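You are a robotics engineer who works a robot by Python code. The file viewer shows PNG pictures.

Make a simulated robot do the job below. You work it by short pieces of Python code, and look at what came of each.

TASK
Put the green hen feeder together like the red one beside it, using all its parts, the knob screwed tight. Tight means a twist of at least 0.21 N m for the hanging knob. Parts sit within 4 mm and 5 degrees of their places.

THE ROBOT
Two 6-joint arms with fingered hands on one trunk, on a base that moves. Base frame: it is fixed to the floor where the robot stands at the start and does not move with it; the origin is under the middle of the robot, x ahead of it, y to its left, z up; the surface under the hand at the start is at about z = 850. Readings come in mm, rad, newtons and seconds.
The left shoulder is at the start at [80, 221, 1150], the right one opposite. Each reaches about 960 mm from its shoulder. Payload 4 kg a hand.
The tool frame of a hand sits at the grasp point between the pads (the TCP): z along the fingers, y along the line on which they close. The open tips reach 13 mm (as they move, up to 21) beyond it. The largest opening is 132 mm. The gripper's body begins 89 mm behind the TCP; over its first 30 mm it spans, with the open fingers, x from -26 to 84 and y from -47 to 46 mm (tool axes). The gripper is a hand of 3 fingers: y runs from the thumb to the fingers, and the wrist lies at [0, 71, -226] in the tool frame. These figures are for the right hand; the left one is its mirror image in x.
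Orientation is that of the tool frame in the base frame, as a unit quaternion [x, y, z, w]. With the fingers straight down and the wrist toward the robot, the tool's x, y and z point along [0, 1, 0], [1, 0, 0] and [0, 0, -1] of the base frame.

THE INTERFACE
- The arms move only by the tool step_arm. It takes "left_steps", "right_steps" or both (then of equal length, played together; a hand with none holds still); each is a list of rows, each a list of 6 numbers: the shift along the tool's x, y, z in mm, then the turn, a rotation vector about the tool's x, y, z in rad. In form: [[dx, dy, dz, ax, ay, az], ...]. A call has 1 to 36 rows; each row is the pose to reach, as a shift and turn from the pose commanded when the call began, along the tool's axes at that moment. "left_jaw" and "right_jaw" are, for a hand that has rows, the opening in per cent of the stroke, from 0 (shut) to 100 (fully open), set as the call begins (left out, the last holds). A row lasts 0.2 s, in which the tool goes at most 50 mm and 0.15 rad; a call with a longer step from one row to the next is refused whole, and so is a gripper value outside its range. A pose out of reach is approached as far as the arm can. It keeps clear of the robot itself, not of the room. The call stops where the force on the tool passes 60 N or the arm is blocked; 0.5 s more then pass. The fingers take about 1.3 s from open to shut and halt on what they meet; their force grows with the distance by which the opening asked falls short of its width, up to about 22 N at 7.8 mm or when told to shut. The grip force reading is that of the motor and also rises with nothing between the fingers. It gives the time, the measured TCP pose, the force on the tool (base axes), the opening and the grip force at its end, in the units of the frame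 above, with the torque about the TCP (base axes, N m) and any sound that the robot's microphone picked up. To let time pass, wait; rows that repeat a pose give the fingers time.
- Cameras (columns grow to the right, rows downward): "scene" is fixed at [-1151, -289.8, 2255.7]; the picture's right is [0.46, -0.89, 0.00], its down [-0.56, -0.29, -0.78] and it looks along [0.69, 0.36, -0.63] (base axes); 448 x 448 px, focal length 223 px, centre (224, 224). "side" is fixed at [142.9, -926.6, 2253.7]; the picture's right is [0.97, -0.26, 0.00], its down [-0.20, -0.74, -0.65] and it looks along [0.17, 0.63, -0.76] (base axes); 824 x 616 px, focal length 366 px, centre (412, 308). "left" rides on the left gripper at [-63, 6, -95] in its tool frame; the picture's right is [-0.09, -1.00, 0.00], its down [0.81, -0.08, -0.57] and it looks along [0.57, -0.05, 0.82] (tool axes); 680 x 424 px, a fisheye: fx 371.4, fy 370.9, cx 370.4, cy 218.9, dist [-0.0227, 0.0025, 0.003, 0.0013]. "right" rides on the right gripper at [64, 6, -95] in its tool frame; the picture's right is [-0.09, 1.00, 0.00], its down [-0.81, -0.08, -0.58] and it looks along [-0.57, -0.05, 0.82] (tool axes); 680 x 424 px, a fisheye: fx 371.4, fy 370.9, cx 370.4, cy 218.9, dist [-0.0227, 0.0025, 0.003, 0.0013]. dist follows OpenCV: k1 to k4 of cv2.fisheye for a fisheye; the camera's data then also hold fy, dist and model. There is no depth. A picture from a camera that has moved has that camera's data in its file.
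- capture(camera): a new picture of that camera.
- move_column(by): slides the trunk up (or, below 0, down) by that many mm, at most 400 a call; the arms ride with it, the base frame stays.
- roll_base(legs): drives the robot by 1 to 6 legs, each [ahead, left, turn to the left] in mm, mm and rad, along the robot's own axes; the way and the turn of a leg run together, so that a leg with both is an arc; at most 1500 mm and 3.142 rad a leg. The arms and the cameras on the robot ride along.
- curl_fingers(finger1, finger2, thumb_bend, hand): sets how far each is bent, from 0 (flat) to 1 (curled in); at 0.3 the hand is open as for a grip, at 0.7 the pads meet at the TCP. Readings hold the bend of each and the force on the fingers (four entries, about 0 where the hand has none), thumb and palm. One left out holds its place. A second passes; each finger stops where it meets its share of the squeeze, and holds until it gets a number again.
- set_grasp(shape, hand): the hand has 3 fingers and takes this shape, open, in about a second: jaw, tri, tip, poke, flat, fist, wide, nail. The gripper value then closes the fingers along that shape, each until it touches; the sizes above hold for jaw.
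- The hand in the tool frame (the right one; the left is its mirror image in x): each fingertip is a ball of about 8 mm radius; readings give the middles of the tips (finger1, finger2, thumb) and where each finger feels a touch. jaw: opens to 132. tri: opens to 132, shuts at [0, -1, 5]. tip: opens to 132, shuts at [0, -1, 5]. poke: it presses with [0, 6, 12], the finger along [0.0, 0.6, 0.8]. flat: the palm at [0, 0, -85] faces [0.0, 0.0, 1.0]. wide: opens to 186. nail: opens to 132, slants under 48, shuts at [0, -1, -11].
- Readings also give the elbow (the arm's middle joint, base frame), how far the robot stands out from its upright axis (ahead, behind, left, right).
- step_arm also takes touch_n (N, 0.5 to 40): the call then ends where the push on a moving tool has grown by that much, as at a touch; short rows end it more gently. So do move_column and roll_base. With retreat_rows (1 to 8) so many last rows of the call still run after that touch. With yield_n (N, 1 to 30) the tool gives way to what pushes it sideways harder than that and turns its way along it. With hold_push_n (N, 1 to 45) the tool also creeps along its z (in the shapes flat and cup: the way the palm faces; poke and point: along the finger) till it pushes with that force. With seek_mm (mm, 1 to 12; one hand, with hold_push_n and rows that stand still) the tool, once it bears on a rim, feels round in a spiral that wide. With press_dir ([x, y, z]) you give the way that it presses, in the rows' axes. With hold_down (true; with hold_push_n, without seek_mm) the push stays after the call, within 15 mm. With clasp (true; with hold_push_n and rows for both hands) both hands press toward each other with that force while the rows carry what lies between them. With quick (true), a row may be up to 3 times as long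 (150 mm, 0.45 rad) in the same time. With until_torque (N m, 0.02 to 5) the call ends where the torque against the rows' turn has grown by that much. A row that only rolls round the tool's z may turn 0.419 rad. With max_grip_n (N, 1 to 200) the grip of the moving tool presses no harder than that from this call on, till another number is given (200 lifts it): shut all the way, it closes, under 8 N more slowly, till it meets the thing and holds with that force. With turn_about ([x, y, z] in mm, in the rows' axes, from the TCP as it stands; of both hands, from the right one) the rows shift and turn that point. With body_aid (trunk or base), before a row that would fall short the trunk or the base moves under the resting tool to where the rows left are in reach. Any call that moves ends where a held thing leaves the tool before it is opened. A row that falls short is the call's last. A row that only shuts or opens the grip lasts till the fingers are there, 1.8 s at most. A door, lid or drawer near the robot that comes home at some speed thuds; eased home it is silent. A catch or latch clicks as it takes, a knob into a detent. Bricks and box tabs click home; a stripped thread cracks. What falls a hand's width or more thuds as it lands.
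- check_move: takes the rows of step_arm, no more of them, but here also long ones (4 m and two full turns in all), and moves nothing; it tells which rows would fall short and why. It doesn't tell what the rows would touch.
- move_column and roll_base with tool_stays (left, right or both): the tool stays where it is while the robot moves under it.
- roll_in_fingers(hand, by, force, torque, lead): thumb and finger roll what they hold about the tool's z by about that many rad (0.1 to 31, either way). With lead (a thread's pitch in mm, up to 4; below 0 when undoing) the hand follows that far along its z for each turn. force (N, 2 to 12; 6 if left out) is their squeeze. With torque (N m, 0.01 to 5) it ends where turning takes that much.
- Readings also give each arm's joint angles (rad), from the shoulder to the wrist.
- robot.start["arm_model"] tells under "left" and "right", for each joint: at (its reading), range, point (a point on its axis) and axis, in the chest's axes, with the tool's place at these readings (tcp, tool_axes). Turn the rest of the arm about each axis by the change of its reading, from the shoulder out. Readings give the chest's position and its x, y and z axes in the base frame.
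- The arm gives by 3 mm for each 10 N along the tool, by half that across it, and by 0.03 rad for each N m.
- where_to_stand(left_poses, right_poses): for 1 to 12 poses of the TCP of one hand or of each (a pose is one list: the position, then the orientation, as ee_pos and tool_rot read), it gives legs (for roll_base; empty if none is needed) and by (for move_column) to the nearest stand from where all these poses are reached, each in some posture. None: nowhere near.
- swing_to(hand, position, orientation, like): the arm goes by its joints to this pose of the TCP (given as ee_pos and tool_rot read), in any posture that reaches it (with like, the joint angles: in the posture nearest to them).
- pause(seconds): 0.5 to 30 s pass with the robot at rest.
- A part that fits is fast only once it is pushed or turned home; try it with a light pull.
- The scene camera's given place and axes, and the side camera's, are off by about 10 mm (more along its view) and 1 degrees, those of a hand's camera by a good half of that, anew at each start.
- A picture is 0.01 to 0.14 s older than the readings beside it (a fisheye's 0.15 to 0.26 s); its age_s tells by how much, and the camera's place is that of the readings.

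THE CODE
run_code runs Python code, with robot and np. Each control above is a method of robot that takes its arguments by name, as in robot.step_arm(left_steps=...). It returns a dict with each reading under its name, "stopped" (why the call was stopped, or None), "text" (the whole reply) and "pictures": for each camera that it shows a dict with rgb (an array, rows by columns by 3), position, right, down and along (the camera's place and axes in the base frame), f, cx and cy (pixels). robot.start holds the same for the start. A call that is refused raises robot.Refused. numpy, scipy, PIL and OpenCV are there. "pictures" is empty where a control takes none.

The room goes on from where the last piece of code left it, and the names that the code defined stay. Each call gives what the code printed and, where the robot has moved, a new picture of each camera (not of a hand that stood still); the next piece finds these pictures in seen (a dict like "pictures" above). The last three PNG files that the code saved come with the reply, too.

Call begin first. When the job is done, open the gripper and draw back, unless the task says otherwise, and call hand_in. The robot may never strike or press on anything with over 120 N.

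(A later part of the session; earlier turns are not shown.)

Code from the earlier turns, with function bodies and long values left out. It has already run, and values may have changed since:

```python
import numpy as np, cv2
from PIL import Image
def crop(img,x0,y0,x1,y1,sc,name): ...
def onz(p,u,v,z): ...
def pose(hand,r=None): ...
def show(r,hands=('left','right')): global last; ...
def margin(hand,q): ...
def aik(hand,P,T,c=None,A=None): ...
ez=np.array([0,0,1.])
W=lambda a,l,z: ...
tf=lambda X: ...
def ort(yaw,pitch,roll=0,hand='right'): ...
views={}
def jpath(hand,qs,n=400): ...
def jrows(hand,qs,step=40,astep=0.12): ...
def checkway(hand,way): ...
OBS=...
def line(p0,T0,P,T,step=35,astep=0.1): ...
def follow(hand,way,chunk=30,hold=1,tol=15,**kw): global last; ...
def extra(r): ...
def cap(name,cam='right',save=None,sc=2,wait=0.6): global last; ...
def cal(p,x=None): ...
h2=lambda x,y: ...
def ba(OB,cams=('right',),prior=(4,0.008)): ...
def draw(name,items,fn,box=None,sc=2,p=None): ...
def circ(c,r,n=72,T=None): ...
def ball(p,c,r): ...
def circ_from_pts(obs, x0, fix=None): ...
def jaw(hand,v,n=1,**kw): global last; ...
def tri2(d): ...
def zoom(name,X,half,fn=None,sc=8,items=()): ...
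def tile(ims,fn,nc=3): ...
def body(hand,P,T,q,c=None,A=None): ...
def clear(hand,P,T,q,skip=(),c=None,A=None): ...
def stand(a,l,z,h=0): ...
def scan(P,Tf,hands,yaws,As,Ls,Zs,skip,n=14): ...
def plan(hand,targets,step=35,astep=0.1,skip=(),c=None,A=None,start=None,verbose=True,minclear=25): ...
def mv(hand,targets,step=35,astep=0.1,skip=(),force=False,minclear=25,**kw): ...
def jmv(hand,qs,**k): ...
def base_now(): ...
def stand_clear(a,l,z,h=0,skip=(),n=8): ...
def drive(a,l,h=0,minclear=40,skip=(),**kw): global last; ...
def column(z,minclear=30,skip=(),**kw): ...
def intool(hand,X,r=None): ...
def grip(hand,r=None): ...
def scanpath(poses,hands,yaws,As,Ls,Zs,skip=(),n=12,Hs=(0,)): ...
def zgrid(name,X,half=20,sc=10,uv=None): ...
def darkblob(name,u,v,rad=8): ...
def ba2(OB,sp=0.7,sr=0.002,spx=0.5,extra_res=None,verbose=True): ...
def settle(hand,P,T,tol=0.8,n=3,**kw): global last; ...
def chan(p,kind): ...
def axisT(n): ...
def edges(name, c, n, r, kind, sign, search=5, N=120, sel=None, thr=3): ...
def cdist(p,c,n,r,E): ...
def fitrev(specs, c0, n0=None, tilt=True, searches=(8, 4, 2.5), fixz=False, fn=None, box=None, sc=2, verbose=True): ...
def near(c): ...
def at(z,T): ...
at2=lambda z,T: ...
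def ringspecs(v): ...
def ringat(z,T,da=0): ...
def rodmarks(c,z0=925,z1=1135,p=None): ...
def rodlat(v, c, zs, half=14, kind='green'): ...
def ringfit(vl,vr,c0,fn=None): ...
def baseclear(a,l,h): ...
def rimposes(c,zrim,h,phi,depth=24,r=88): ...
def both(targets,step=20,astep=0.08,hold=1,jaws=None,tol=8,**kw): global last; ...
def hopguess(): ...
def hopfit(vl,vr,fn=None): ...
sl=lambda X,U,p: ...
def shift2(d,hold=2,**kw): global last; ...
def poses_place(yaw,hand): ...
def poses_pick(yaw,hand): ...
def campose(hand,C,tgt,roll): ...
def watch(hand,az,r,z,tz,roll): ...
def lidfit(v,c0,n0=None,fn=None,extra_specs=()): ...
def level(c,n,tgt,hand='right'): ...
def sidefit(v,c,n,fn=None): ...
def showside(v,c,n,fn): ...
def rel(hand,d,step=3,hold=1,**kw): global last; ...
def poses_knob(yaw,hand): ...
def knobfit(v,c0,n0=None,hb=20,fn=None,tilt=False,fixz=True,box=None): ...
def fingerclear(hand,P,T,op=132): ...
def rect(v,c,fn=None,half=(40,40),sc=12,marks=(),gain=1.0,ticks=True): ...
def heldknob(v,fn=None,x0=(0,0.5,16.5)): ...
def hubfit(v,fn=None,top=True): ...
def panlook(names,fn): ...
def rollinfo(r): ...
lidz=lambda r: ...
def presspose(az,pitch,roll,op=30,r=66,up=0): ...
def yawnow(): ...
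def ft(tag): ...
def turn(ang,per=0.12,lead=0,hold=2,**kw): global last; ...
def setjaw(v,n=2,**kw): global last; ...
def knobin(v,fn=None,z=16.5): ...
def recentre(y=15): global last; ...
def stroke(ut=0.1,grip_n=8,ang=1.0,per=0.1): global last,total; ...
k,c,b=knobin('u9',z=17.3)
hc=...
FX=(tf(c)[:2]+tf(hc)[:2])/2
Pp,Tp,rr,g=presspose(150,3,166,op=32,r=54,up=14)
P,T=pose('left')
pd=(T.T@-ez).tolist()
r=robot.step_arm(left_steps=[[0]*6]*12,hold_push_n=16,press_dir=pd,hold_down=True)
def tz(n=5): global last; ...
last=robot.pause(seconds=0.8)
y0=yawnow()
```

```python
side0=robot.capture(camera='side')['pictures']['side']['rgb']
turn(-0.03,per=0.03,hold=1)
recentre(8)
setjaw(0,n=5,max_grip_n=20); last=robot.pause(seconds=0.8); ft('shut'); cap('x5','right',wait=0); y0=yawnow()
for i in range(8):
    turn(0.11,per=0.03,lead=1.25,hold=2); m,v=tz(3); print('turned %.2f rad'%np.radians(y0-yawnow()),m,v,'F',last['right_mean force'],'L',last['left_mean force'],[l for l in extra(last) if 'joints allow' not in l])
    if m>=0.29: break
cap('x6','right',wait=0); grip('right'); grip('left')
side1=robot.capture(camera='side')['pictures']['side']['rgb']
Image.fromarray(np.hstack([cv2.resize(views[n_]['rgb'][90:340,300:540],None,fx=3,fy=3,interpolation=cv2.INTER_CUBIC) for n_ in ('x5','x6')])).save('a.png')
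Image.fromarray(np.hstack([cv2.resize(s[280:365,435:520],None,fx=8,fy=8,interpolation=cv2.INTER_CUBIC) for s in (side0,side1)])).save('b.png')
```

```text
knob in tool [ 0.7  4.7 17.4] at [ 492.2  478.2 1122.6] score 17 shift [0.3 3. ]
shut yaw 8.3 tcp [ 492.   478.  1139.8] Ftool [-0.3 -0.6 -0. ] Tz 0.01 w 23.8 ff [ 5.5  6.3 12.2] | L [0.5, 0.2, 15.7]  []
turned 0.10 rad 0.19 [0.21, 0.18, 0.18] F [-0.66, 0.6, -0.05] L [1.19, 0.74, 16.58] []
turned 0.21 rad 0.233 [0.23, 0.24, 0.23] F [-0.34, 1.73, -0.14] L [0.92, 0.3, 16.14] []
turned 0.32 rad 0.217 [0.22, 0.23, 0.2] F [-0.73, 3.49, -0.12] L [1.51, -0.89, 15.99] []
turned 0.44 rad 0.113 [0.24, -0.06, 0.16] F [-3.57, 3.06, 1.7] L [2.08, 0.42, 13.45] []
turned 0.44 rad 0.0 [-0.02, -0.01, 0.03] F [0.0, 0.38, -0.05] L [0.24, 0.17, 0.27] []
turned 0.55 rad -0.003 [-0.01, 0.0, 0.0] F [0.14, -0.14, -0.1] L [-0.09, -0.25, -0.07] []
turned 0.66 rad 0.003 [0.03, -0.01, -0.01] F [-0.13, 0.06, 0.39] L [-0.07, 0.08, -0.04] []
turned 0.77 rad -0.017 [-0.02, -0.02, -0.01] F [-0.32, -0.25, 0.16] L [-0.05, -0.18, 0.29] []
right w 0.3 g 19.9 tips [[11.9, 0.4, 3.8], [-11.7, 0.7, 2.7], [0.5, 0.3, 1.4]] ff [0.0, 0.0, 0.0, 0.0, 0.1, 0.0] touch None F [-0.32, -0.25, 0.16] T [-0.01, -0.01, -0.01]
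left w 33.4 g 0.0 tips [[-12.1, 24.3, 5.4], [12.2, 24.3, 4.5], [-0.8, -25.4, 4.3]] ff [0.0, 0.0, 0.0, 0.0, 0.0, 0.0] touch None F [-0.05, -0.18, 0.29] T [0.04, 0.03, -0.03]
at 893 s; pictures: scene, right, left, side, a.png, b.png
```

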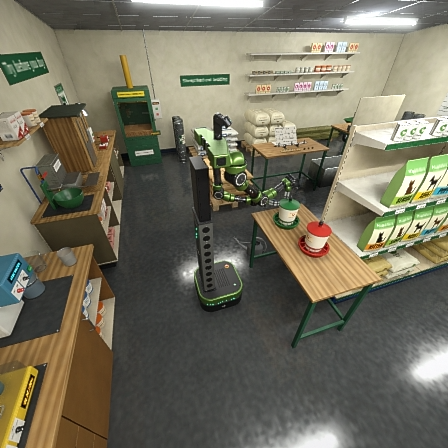

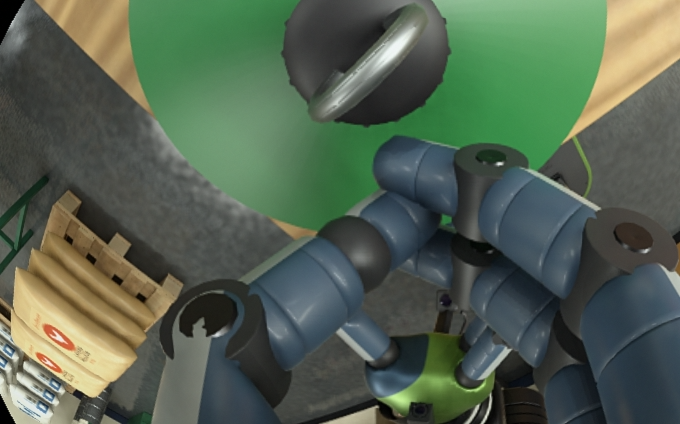

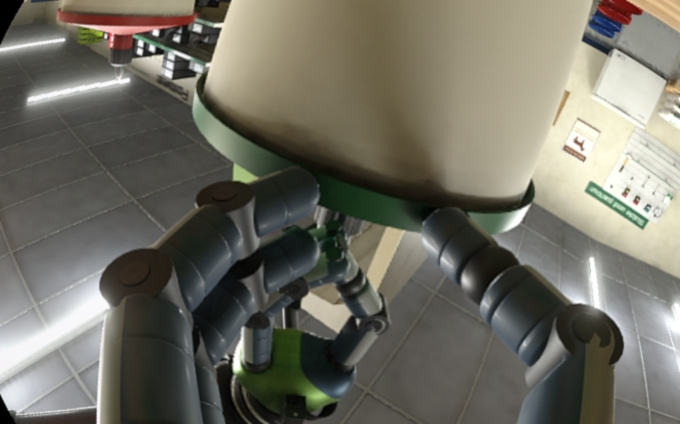

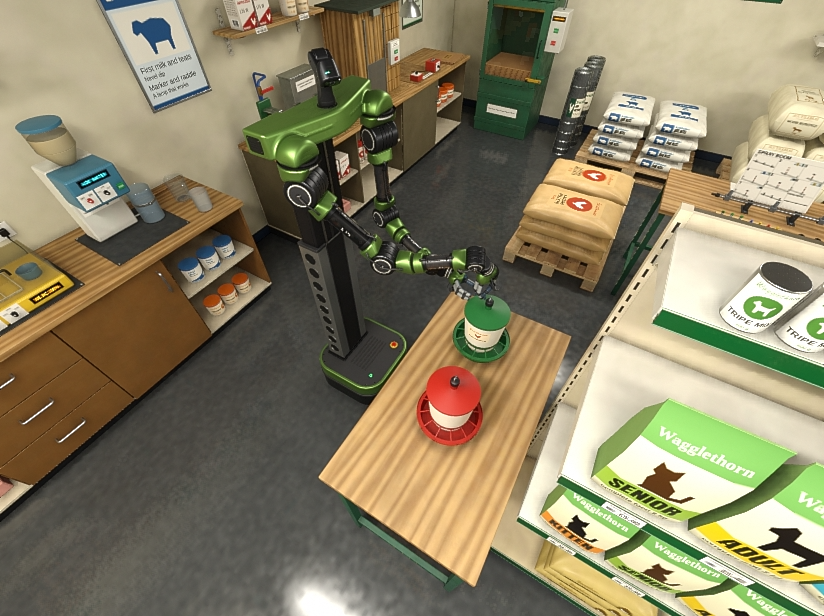

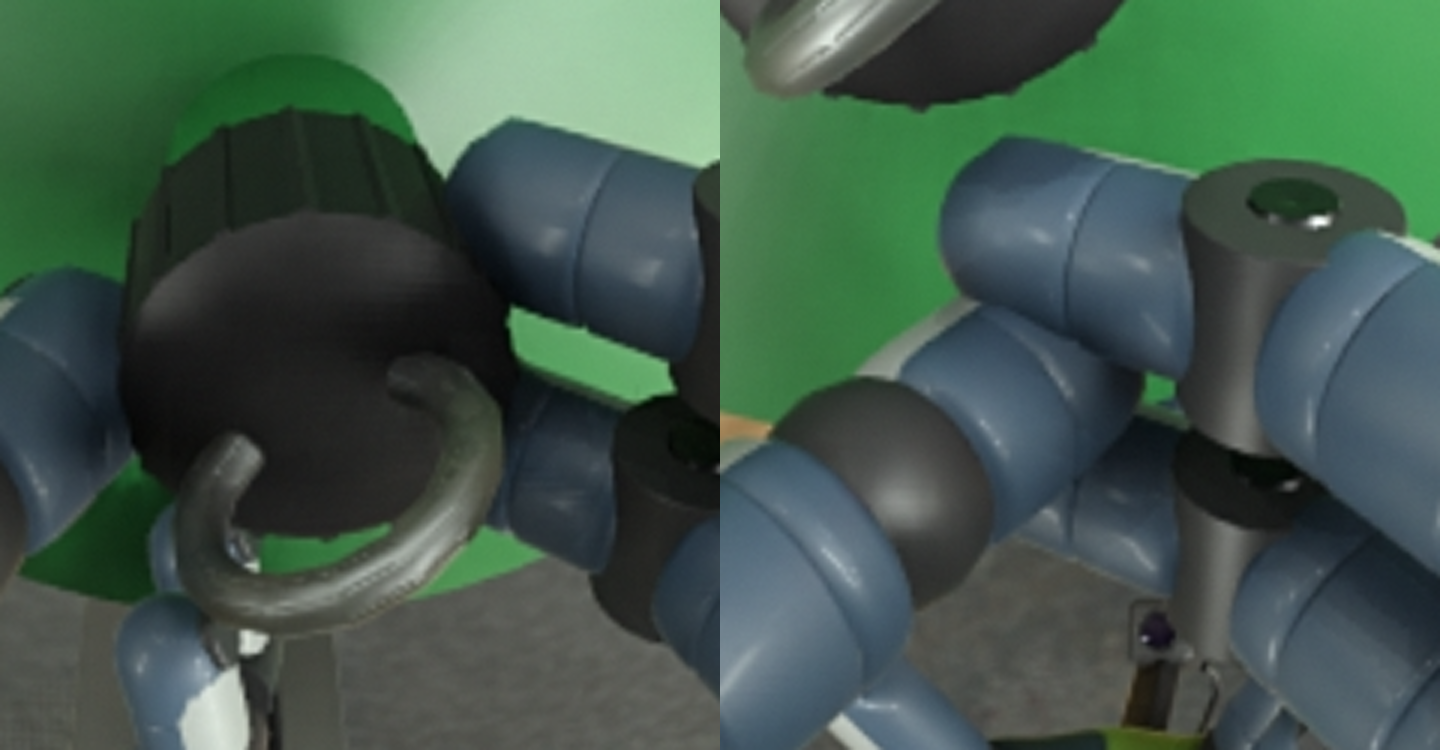

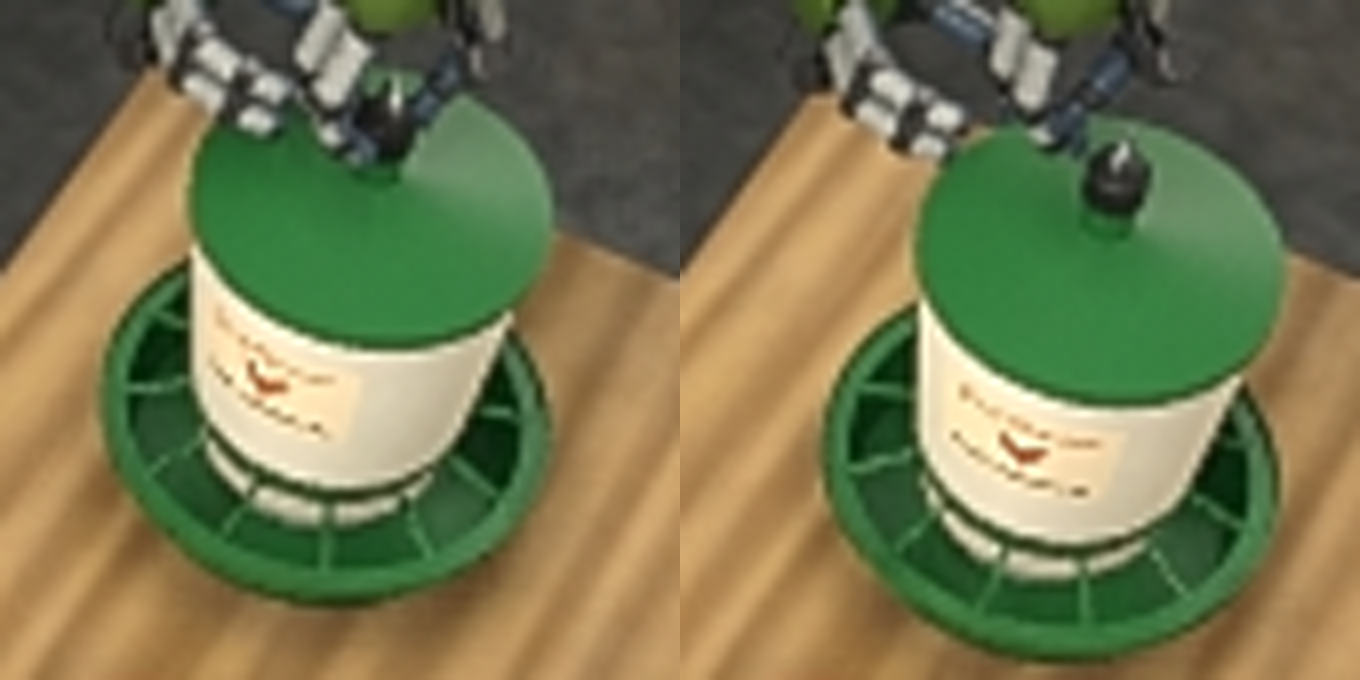

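```python
P,T=pose('left'); print(tf(P))
u=W(np.cos(np.radians(150)),np.sin(np.radians(150)),0)
rel('left',u*50+ez*5,step=10,touch_n=3)
P,T=pose('right')
rel('right',-T[:,0]*6+ez*12,step=6,touch_n=3)
rel('right',ez*70,step=15)
jaw('right',70,n=2)
cap('y1','right',save='a.png'); cap('y2','left',wait=0,save='b.png')
p=cal(views['x6']); print(tf(onz(p,367,50,1144)))
```

```text
[ 438.84  510.22 1080.9 ]
t 897.6 stopped None base [178.4, 457.3, -0.793] chest z 1579.1
  left [660.4, 93.8, 1085.5] [0.621, -0.372, 0.49, 0.486] F [0.8, 0.7, 0.7] T [0.0, 0.02, 0.02] w 33.4 g 0.1 q [-0.278, -0.201, 0.0, 1.623, -1.44, -0.435, 0.099]
[ 396.04  536.73 1085.5 ] []
t 899.1 stopped None base [178.4, 457.3, -0.793] chest z 1579.1
  right [685.8, -10.2, 1152.9] [0.76, -0.65, -0.003, -0.001] F [-0.2, 0.2, -0.2] T [0.02, 0.03, 0.0] w 0.3 g 19.6 q [-0.333, 0.661, 0.0, 1.236, 0.394, -1.319, 2.543]
[ 488.02  481.94 1152.9 ] []
t 901.1 stopped None base [178.4, 457.3, -0.793] chest z 1579.1
  right [686.1, -9.9, 1223.5] [0.76, -0.65, -0.003, -0.001] F [0.4, -0.7, -0.8] T [0.0, -0.02, 0.0] w 0.3 g 20.2 q [-0.333, 0.724, 0.0, 1.335, 0.384, -1.47, 2.606]
[ 488.02  482.36 1223.5 ] []
right jaw 70 w 92.2 g 0.1 tips [[12.1, 54.4, 4.7], [-11.8, 53.5, 5.3], [0.2, -55.1, 3.8]] ff [0.0, 0.0, 0.0, 0.0, 0.0, 0.0] bend [0.42, 0.42, 0.42] F [0.4, 0.2, 0.0] ["right joints allow a turn about the tool's z of: [0.349, -1.396]"]
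[ 529.79  457.56 1144.  ]
at 904 s; pictures: scene, right, left, side, a.png, b.png
```

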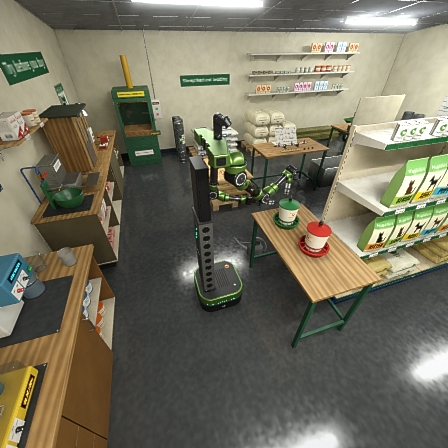

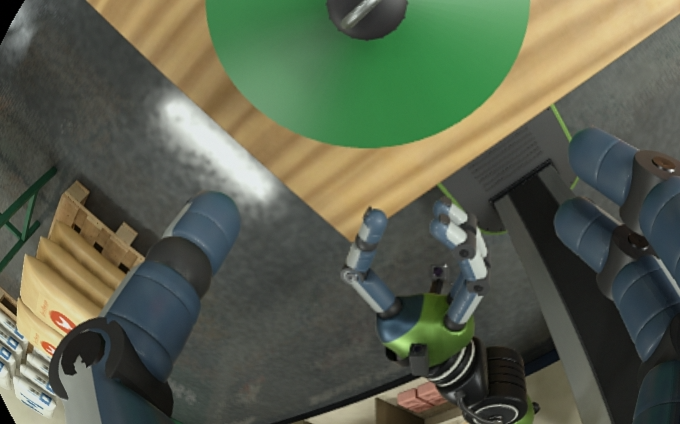

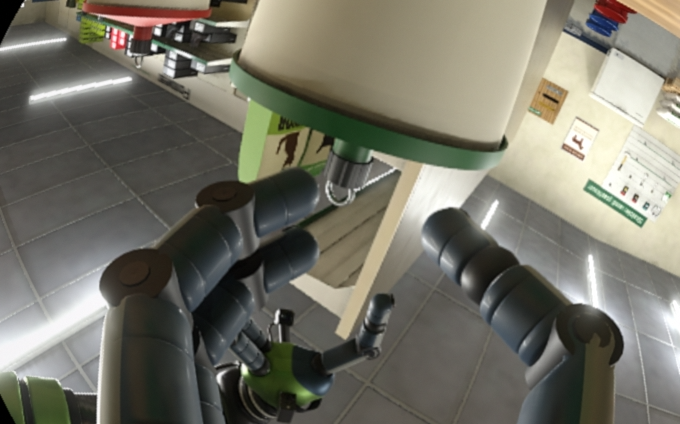

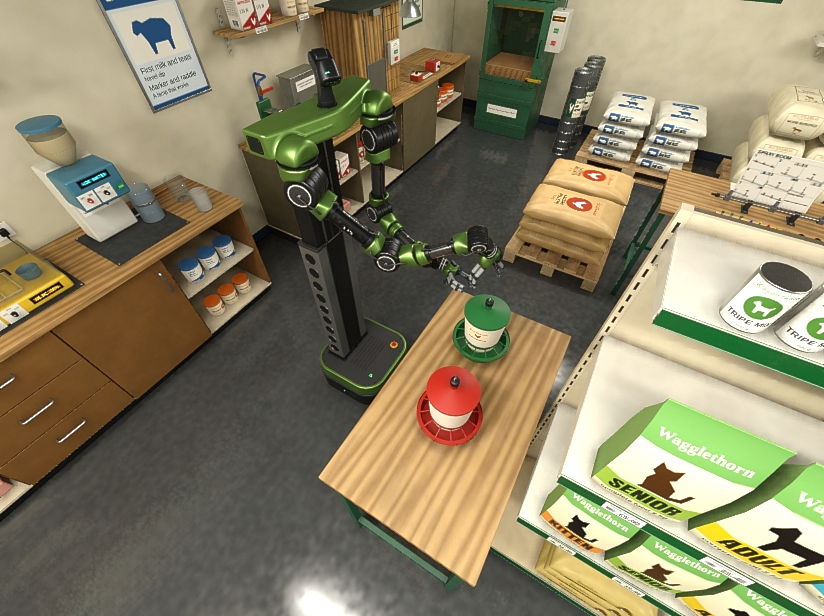

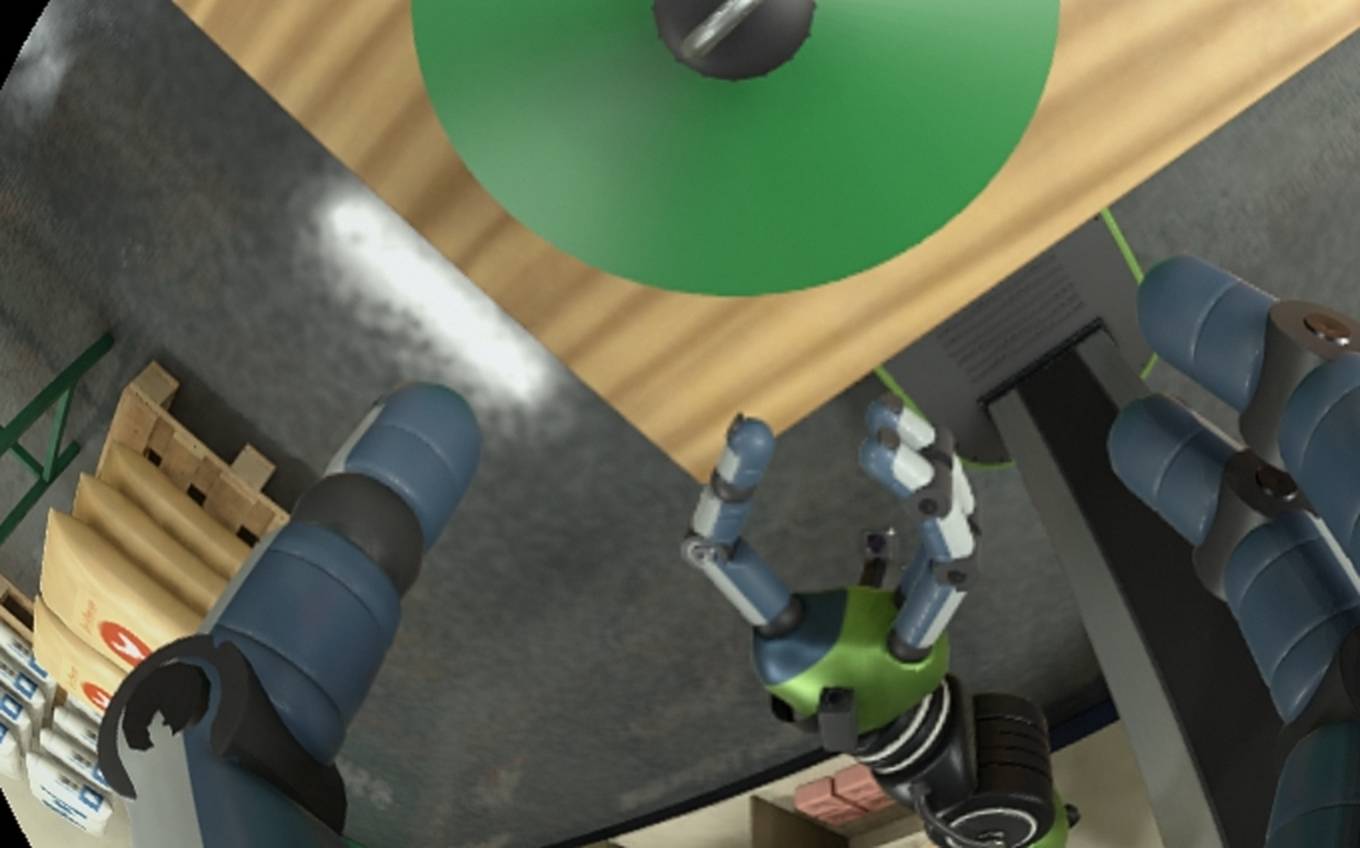

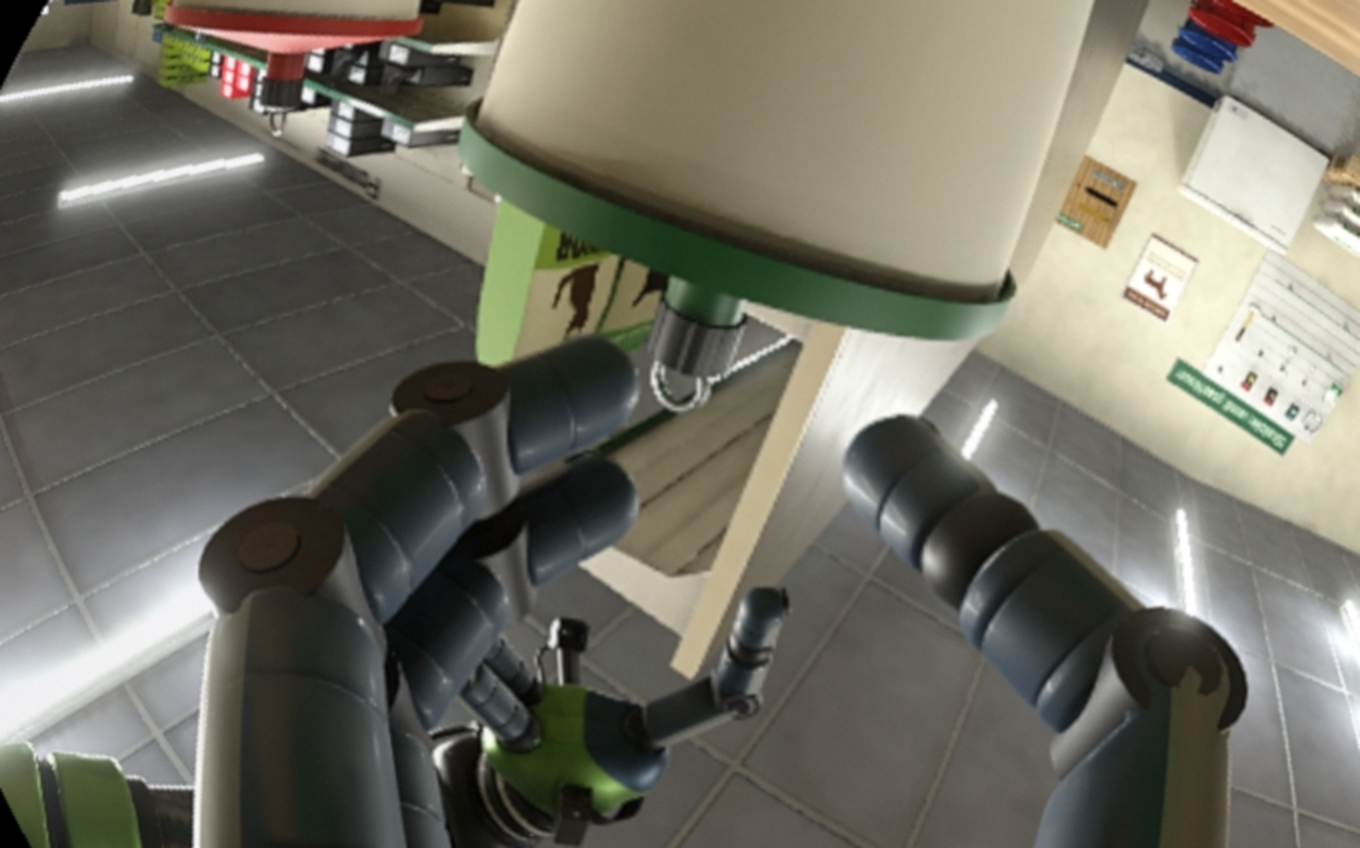

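```python
hc,hn=fitrev([('y1',-43.3,96,'green',-1,None),('y1',20,16,'green',1,None),('y2',-53.3,96,'green',0,lambda X,U,p:(X-p['position'])@p['along']<185)],W(530,457.5,1124),searches=(6,3),tilt=False,fixz=True)
FX=tf(hc)[:2]; ROD=FX.copy()
for k_ in('green','rod','pan','collar'): OBS[k_]=(FX[0],FX[1])+OBS[k_][2:]
OBS['rod']=(FX[0],FX[1],17,850,1170)
def rimpose(az,tilt,r=119,z=897,back=0,c=None):
    c=FX if c is None else c
    u=W(np.cos(np.radians(az)),np.sin(np.radians(az)),0); t=np.radians(tilt)
    zt=-u*np.sin(t)-ez*np.cos(t); yt=u*np.cos(t)-ez*np.sin(t); T=np.stack([np.cross(yt,zt),yt,zt],1)
    return W(*c,z)+u*r-zt*back,T
print(last['left_joint angles'])
for az in (120,135,150,165,180):
  for tilt in (30,45):
    for c_ in (FX,np.array([492.6,497.6])):
        P,T=rimpose(az,tilt,c=c_); qs=aik('left',P,T); print(az,tilt,c_.round(),[(q,round(margin('left',q),2)) for q in qs if q[5]<0], clear('left',P,T,qs[0]) if qs else None)
rect('v5',W(571,62,900),'a.png',half=(150,60),sc=4.5,gain=1.3);
```

```text
fit c [ 531.28  457.69 1124.  ] tilt deg (a,l) [0. 0.] n [61, 57, 34] med res 0.43
[-0.279, -0.202, 0.0, 1.623, -1.44, -0.436, 0.099]
120 30 [531. 458.] [] None
120 30 [493. 498.] [(array([ 0.17,  0.42,  0.  ,  0.65,  1.41, -1.11,  1.17]), 0.61)] (85, 'palm', 'green')
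120 45 [531. 458.] [] None
120 45 [493. 498.] [] None
135 30 [531. 458.] [(array([-0.01,  0.3 ,  0.  ,  0.85,  1.52, -0.72,  1.31]), 0.81)] (31, 'palm', 'green')
135 30 [493. 498.] [(array([ 0.09,  0.17,  0.  ,  1.03,  1.44, -0.81,  1.38]), 1.0)] (86, 'palm', 'green')
135 45 [531. 458.] [(array([ 0.05,  0.36,  0.  ,  0.57,  2.  , -0.94,  0.82]), 0.54)] (57, 'palm', 'green')
135 45 [493. 498.] [(array([ 0.16,  0.21,  0.  ,  0.81,  1.86, -1.  ,  0.95]), 0.77)] (82, 'palm', 'table')
150 30 [531. 458.] [(array([-0.16,  0.16,  0.  ,  1.05,  1.57, -0.34,  1.44]), 1.01)] (31, 'palm', 'green')
150 30 [493. 498.] [(array([-0.07,  0.03,  0.  ,  1.21,  1.48, -0.42,  1.51]), 1.17)] (85, 'palm', 'green')
150 45 [531. 458.] [(array([-0.13,  0.15,  0.  ,  0.88,  2.38, -0.59,  0.63]), 0.48)] (57, 'palm', 'green')
150 45 [493. 498.] [(array([-0.03,  0.02,  0.  ,  1.04,  2.21, -0.63,  0.78]), 0.65)] (82, 'palm', 'table')
165 30 [531. 458.] [(array([-0.36,  0.12,  0.  ,  1.09, -1.71, -0.09, -1.4 ]), 1.05)] (31, 'palm', 'green')
165 30 [493. 498.] [(array([-0.29, -0.02,  0.  ,  1.26, -1.05, -0.03, -2.08]), 0.92)] (80, 'palm', 'green')
165 45 [531. 458.] [(array([-0.36,  0.11,  0.  ,  0.93, -2.91, -0.46, -0.2 ]), -0.04)] (57, 'palm', 'green')
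165 45 [493. 498.] [(array([-0.29, -0.04,  0.  ,  1.11, -3.08, -0.42, -0.06]), -0.21)] (82, 'palm', 'table')
180 30 [531. 458.] [(array([-0.54,  0.2 ,  0.  ,  0.99, -1.55, -0.5 , -1.4 ]), 0.95)] (31, 'palm', 'green')
180 30 [493. 498.] [(array([-0.5 ,  0.04,  0.  ,  1.2 , -1.48, -0.47, -1.5 ]), 1.16)] (73, 'palm', 'green')
180 45 [531. 458.] [(array([-0.58,  0.21,  0.  ,  0.8 , -2.17, -0.73, -0.78]), 0.69)] (57, 'palm', 'green')
180 45 [493. 498.] [(array([-0.55,  0.03,  0.  ,  1.03, -2.16, -0.67, -0.82]), 0.7)] (82, 'palm', 'table')
right dir [-0.11 -0.99  0.  ]
at 904 s; pictures: a.png
```

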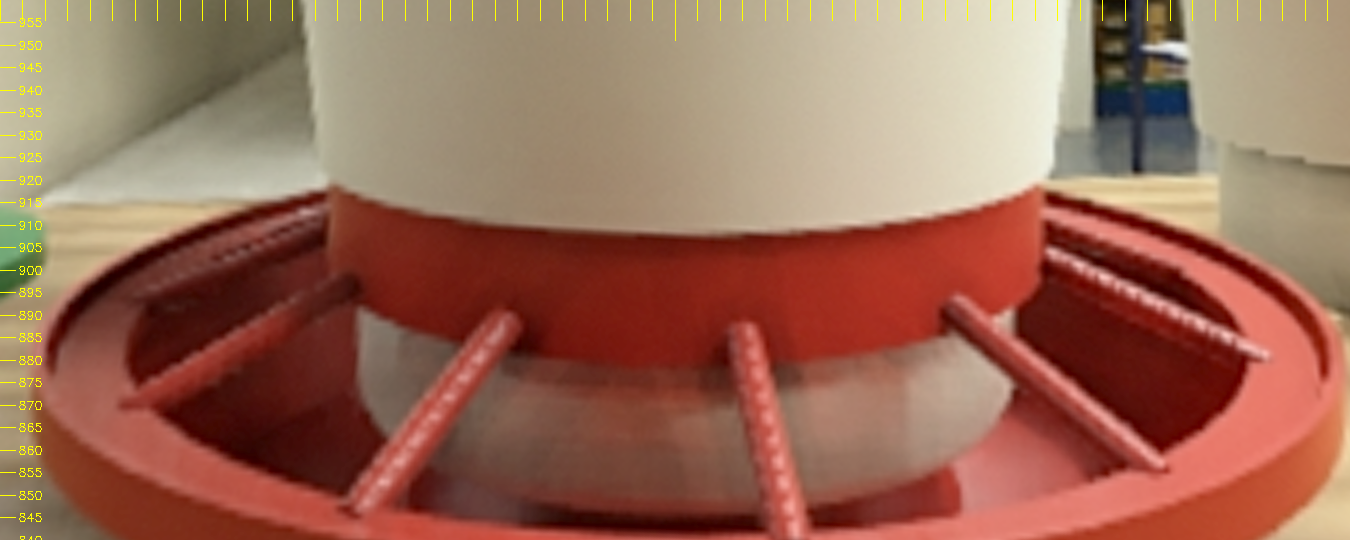

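```python
P,T=pose('left')
mv('left',[(P+u*70+ez*20,T)],minclear=40)
Pg,Tg=rimpose(142,38,back=110); Pg=Pg+W(np.cos(np.radians(142)),np.sin(np.radians(142)),0)*25; qg=[q for q in aik('left',Pg,Tg) if q[5]<0][0]; print(qg,tf(Pg))
qa=np.array([0.15,-0.3,0,1.75,-1.2,-0.7,0.1]); qb=np.array([0.15,-0.3,0,1.75,qg[4],-0.7,qg[6]])
way=jrows('left',[qa,qb,qg],35,0.1)
print(len(way),min((clear('left',p,T,q) for p,T,q in way),key=lambda k:k[0]),min(fingerclear('left',p,T,34) for p,T,q in way),min(p[2] for p,T,q in way))
jmv('left',[qa,qb,qg],minclear=60)
jaw('left',45,n=2)
cap('z1','left',save='a.png')
```

```text
plan left n 3 ok True margin 0.75 jump 0.07 clear (152, 'cam', 'green') q [-0.2  -0.38  0.    1.82 -1.39 -0.36  0.04]
t 904.8 stopped None base [178.4, 457.3, -0.793] chest z 1579.1
  left [640.5, 161.2, 1106.3] [0.621, -0.372, 0.49, 0.485] F [-0.2, 0.1, -0.2] T [-0.02, 0.03, -0.01] w 33.4 g 0.1 q [-0.208, -0.389, 0.0, 1.831, -1.374, -0.368, 0.016]
[ 0.11 -0.11  0.    1.54  1.42 -0.77  1.58] [364.44 588.04 983.68]
42 (138, 'palm', 'green') 80 966.2901102799312
jmv n 42 clear (138, 'palm', 'green') min tcp z 966 end [365.36 587.99 984.79]
t 915.1 stopped None base [178.4, 457.3, -0.793] chest z 1580.0
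  left [676.2, 153.1, 985.1] [-0.051, 0.943, -0.327, 0.019] F [0.0, 0.4, 0.4] T [0.0, 0.01, 0.04] w 33.0 g 0.0 q [0.117, -0.11, 0.0, 1.546, 1.419, -0.775, 1.58]
left jaw 45 w 59.7 g 0.0 tips [[-12.0, 38.9, 4.8], [12.5, 36.5, 4.7], [0.0, -39.4, 3.3]] ff [0.0, 0.0, 0.0, 0.0, 0.0, 0.0] bend [0.52, 0.52, 0.52] F [-0.6, -0.2, -0.1] ["left joints allow a turn about the tool's z of: [5.236, -0.524]"]
at 917 s; pictures: scene, left, side, a.png
```

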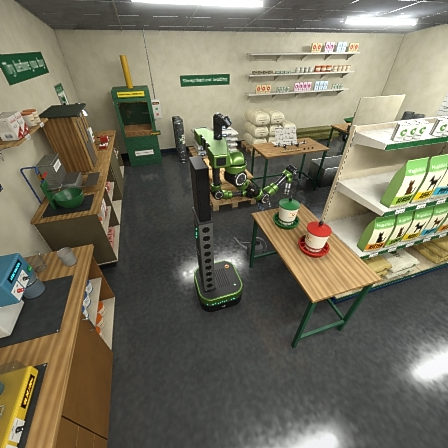

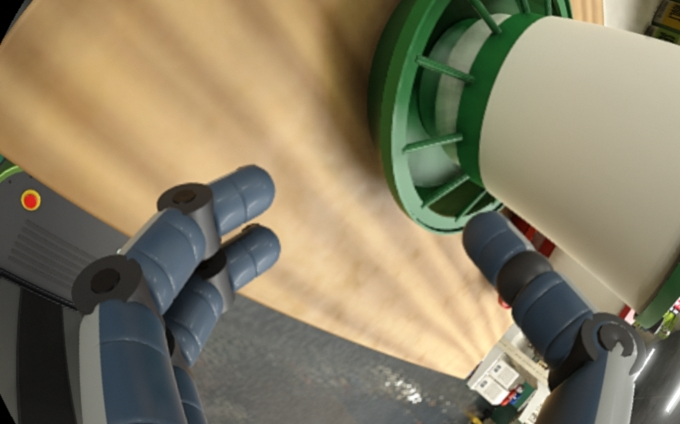

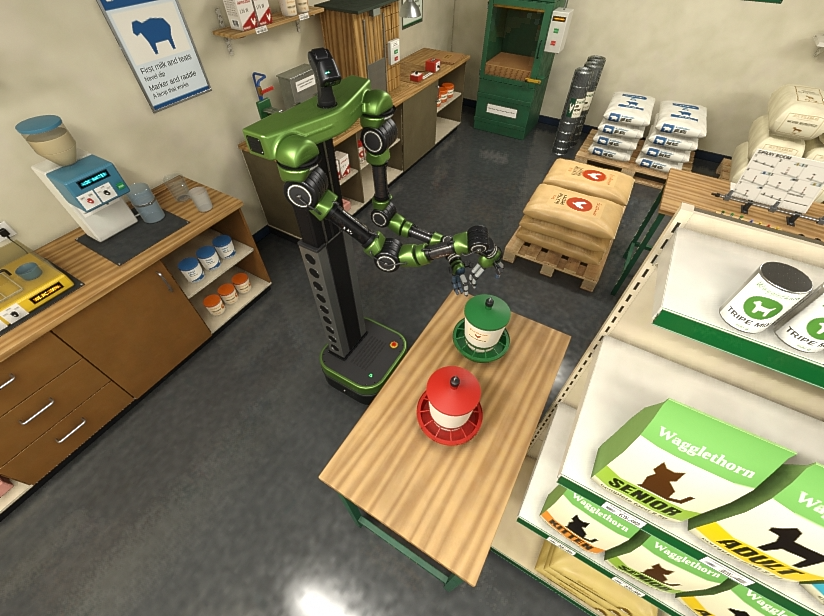

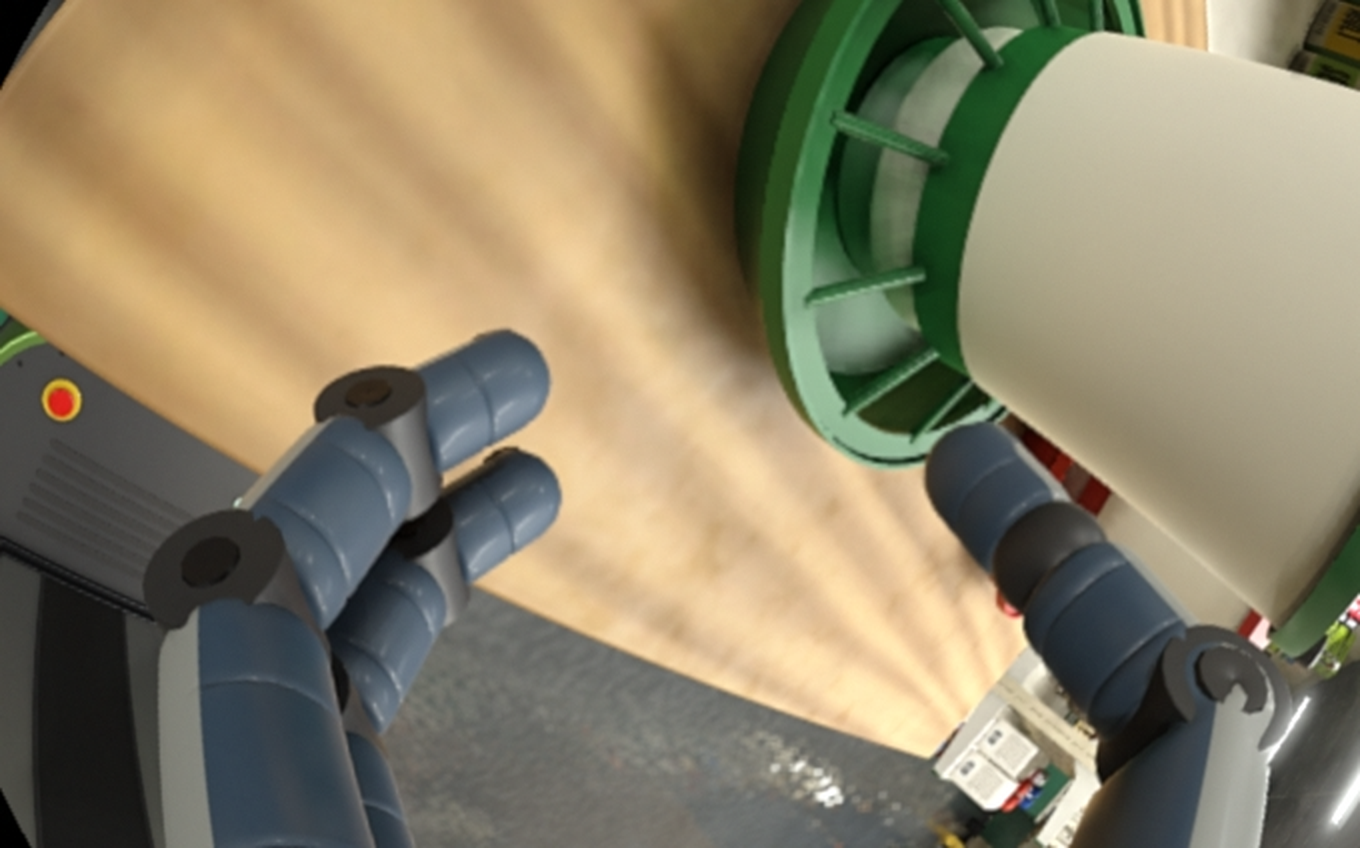

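```python
p=cal(views['z1'])
def azr(X): 
    d=tf(X)[:2]-FX; return round(np.degrees(np.arctan2(d[1],d[0])),1),round(np.hypot(*d),1)
for (x,y) in [(834,118),(806,302),(845,412),(912,438)]: print('outer',azr(onz(p,*h2(x,y),899)))
for (x,y) in [(1000,66),(945,160),(922,274),(936,355)]: print('inner',[azr(onz(p,*h2(x,y),z)) for z in (908,912)])
C=lambda z,r,col:(circ(W(*FX,z),r,240),col)
draw('z1',[C(900,128.5,(255,0,255)),C(890,128.5,(255,255,0)),C(897,111,(255,0,0)),C(850,105,(0,255,255)),C(928,77,(0,0,255)),C(906,77,(0,0,255))],'a.png',box=(350,0,560,245),sc=4.5)
draw('v4',[(circ(W(571,62,z),r,120),col) for z,r,col in((900,128.5,(255,0,255)),(890,128.5,(255,255,0)),(897,111,(0,255,0)),(850,105,(0,255,255)))],'b.png',box=(270,160,610,390),sc=4)
crop(views['v5']['rgb'],180,150,680,424,2.6,'c.png')
```

```text
outer (np.float64(125.2), np.float64(117.6))
outer (np.float64(154.4), np.float64(117.6))
outer (np.float64(-176.4), np.float64(115.7))
outer (np.float64(-147.4), np.float64(113.7))
inner [(np.float64(90.5), np.float64(70.6)), (np.float64(94.0), np.float64(75.0))]
inner [(np.float64(124.5), np.float64(70.6)), (np.float64(124.8), np.float64(76.4))]
inner [(np.float64(158.5), np.float64(71.6)), (np.float64(155.4), np.float64(76.4))]
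inner [(np.float64(-167.8), np.float64(75.7)), (np.float64(-173.1), np.float64(77.2))]
at 917 s; pictures: a.png, b.png, c.png
```

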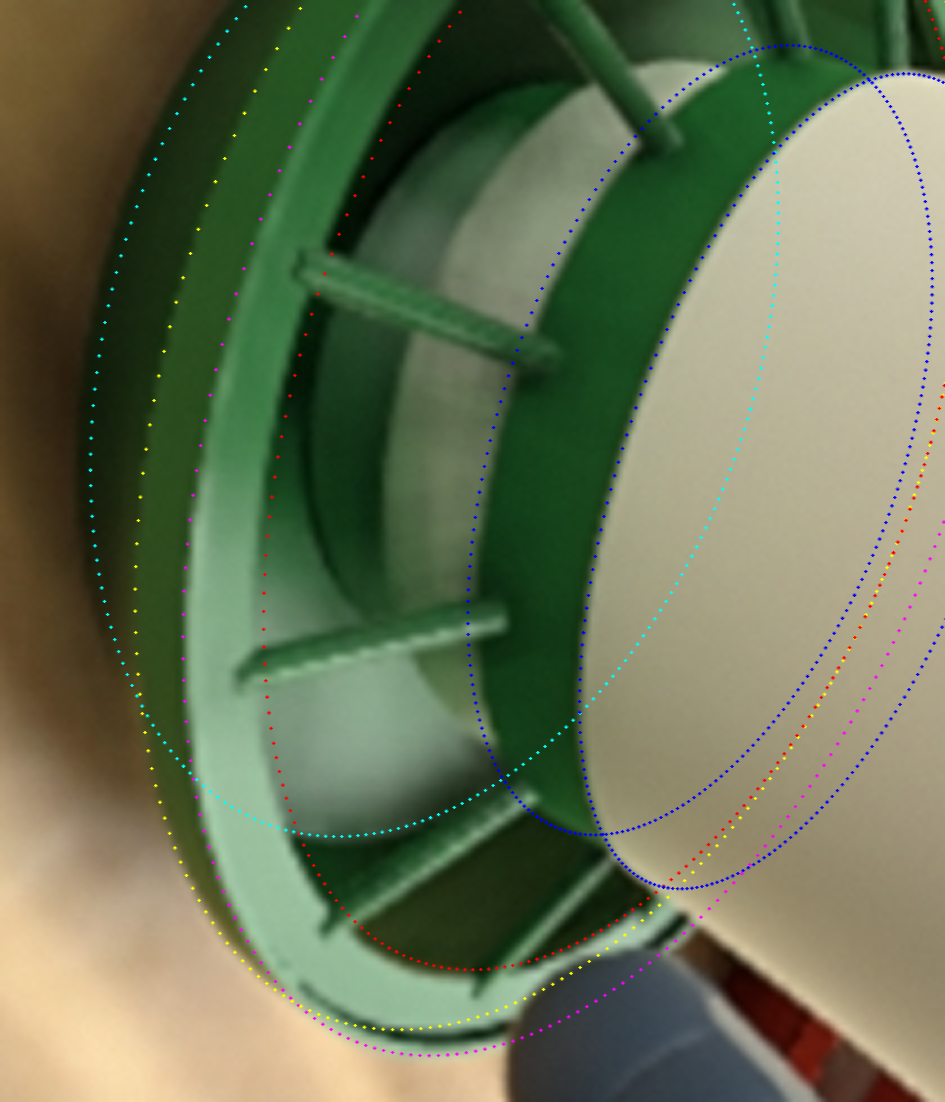

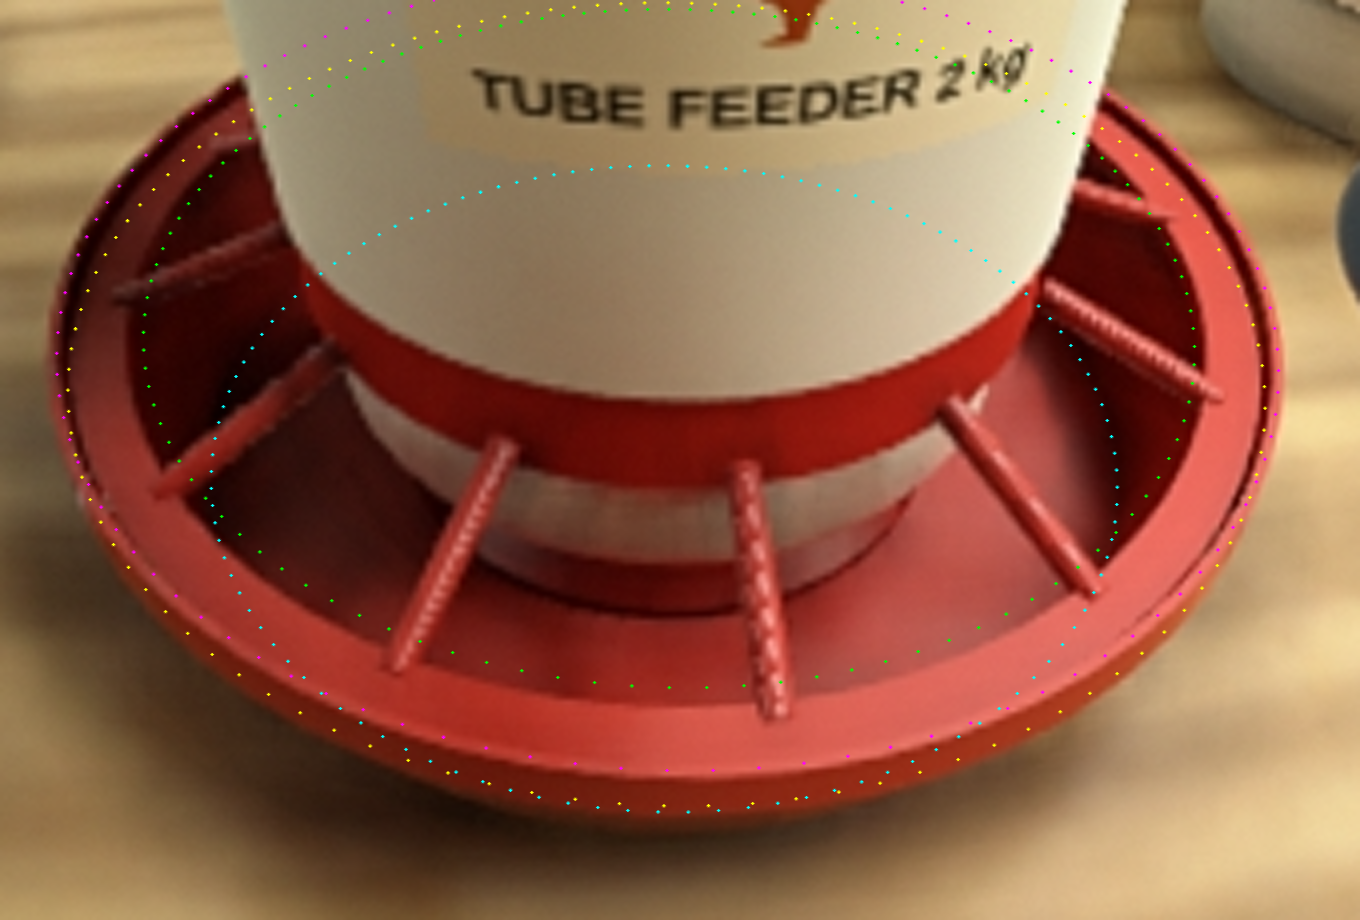

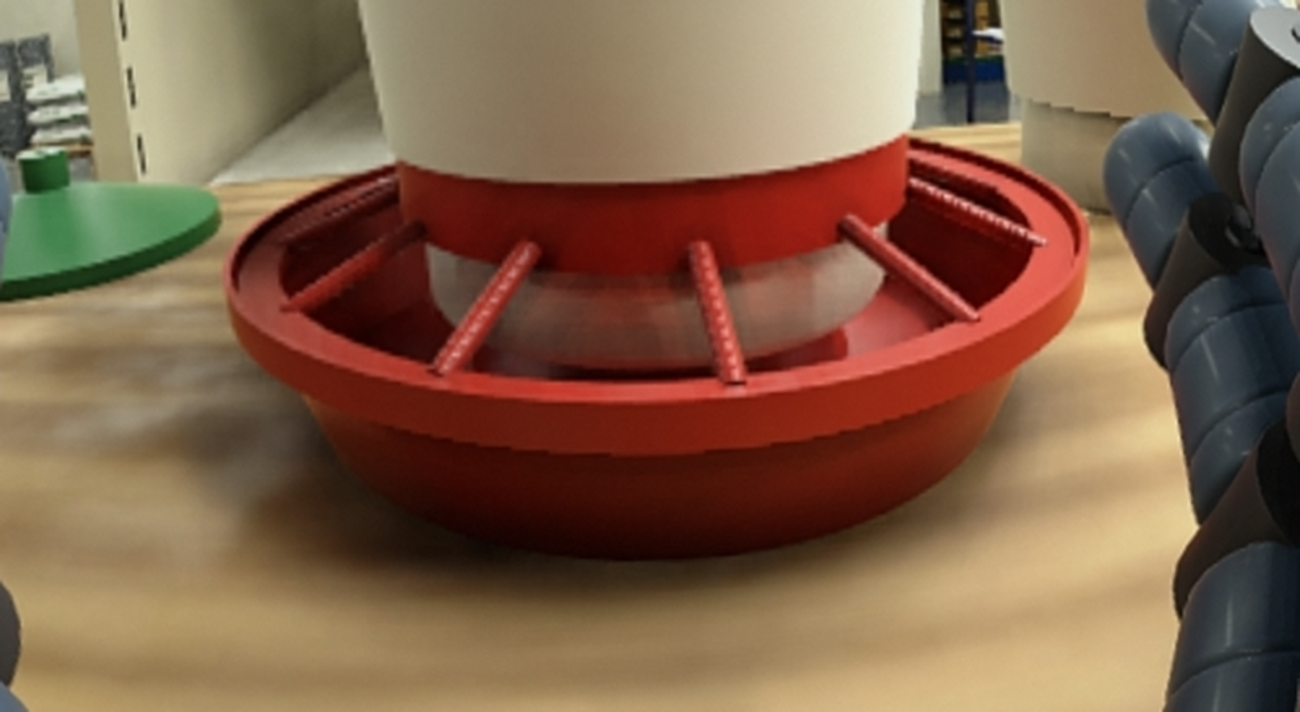

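```python
jaw('left',26,n=2)
Pg,Tg=rimpose(140,33,r=123.2,z=897.6)
mv('left',[(Pg-Tg[:,2]*70,Tg),(Pg-Tg[:,2]*28,Tg)],step=12,minclear=15,skip=('pan',),touch_n=3)
cap('z2','left')
marks=[C(900,128.5,(255,0,255)),C(890,128.5,(255,255,0)),C(897.5,113,(255,0,0)),C(928,77,(0,0,255))]
P,T=pose('left'); marks.append((np.array([P+T@(np.array(t)+[0,0,s]) for t in last['left_fingertips'] for s in range(0,29,2)]),(0,255,255)))
draw('z2',marks,'a.png'); print(intool('left',Pg))
```

```text
left jaw 26 w 32.9 g 0.3 tips [[-12.0, 25.4, 5.2], [11.7, 24.7, 5.9], [0.3, -26.3, 3.7]] ff [0.0, 0.0, 0.0, 0.1, 0.0, 0.0] bend [0.59, 0.6, 0.6] F [-0.3, 0.0, 0.1] ["left joints allow a turn about the tool's z of: [5.236, -0.524]"]
plan left n 9 ok True margin 1.07 jump 0.06 clear (56, 'palm', 'green') q [-0.02  0.14  0.    1.11  1.5  -0.65  1.42]
t 922.8 stopped None base [178.4, 457.3, -0.793] chest z 1578.9
  left [687.6, 78.7, 921.1] [-0.041, 0.957, -0.286, 0.011] F [-0.9, 0.5, 0.1] T [0.02, -0.01, -0.02] w 33.3 g 0.1 q [-0.019, 0.131, 0.0, 1.131, 1.497, -0.644, 1.44]
[-0.6   0.94 27.37]
at 923 s; pictures: scene, left, side, a.png
```

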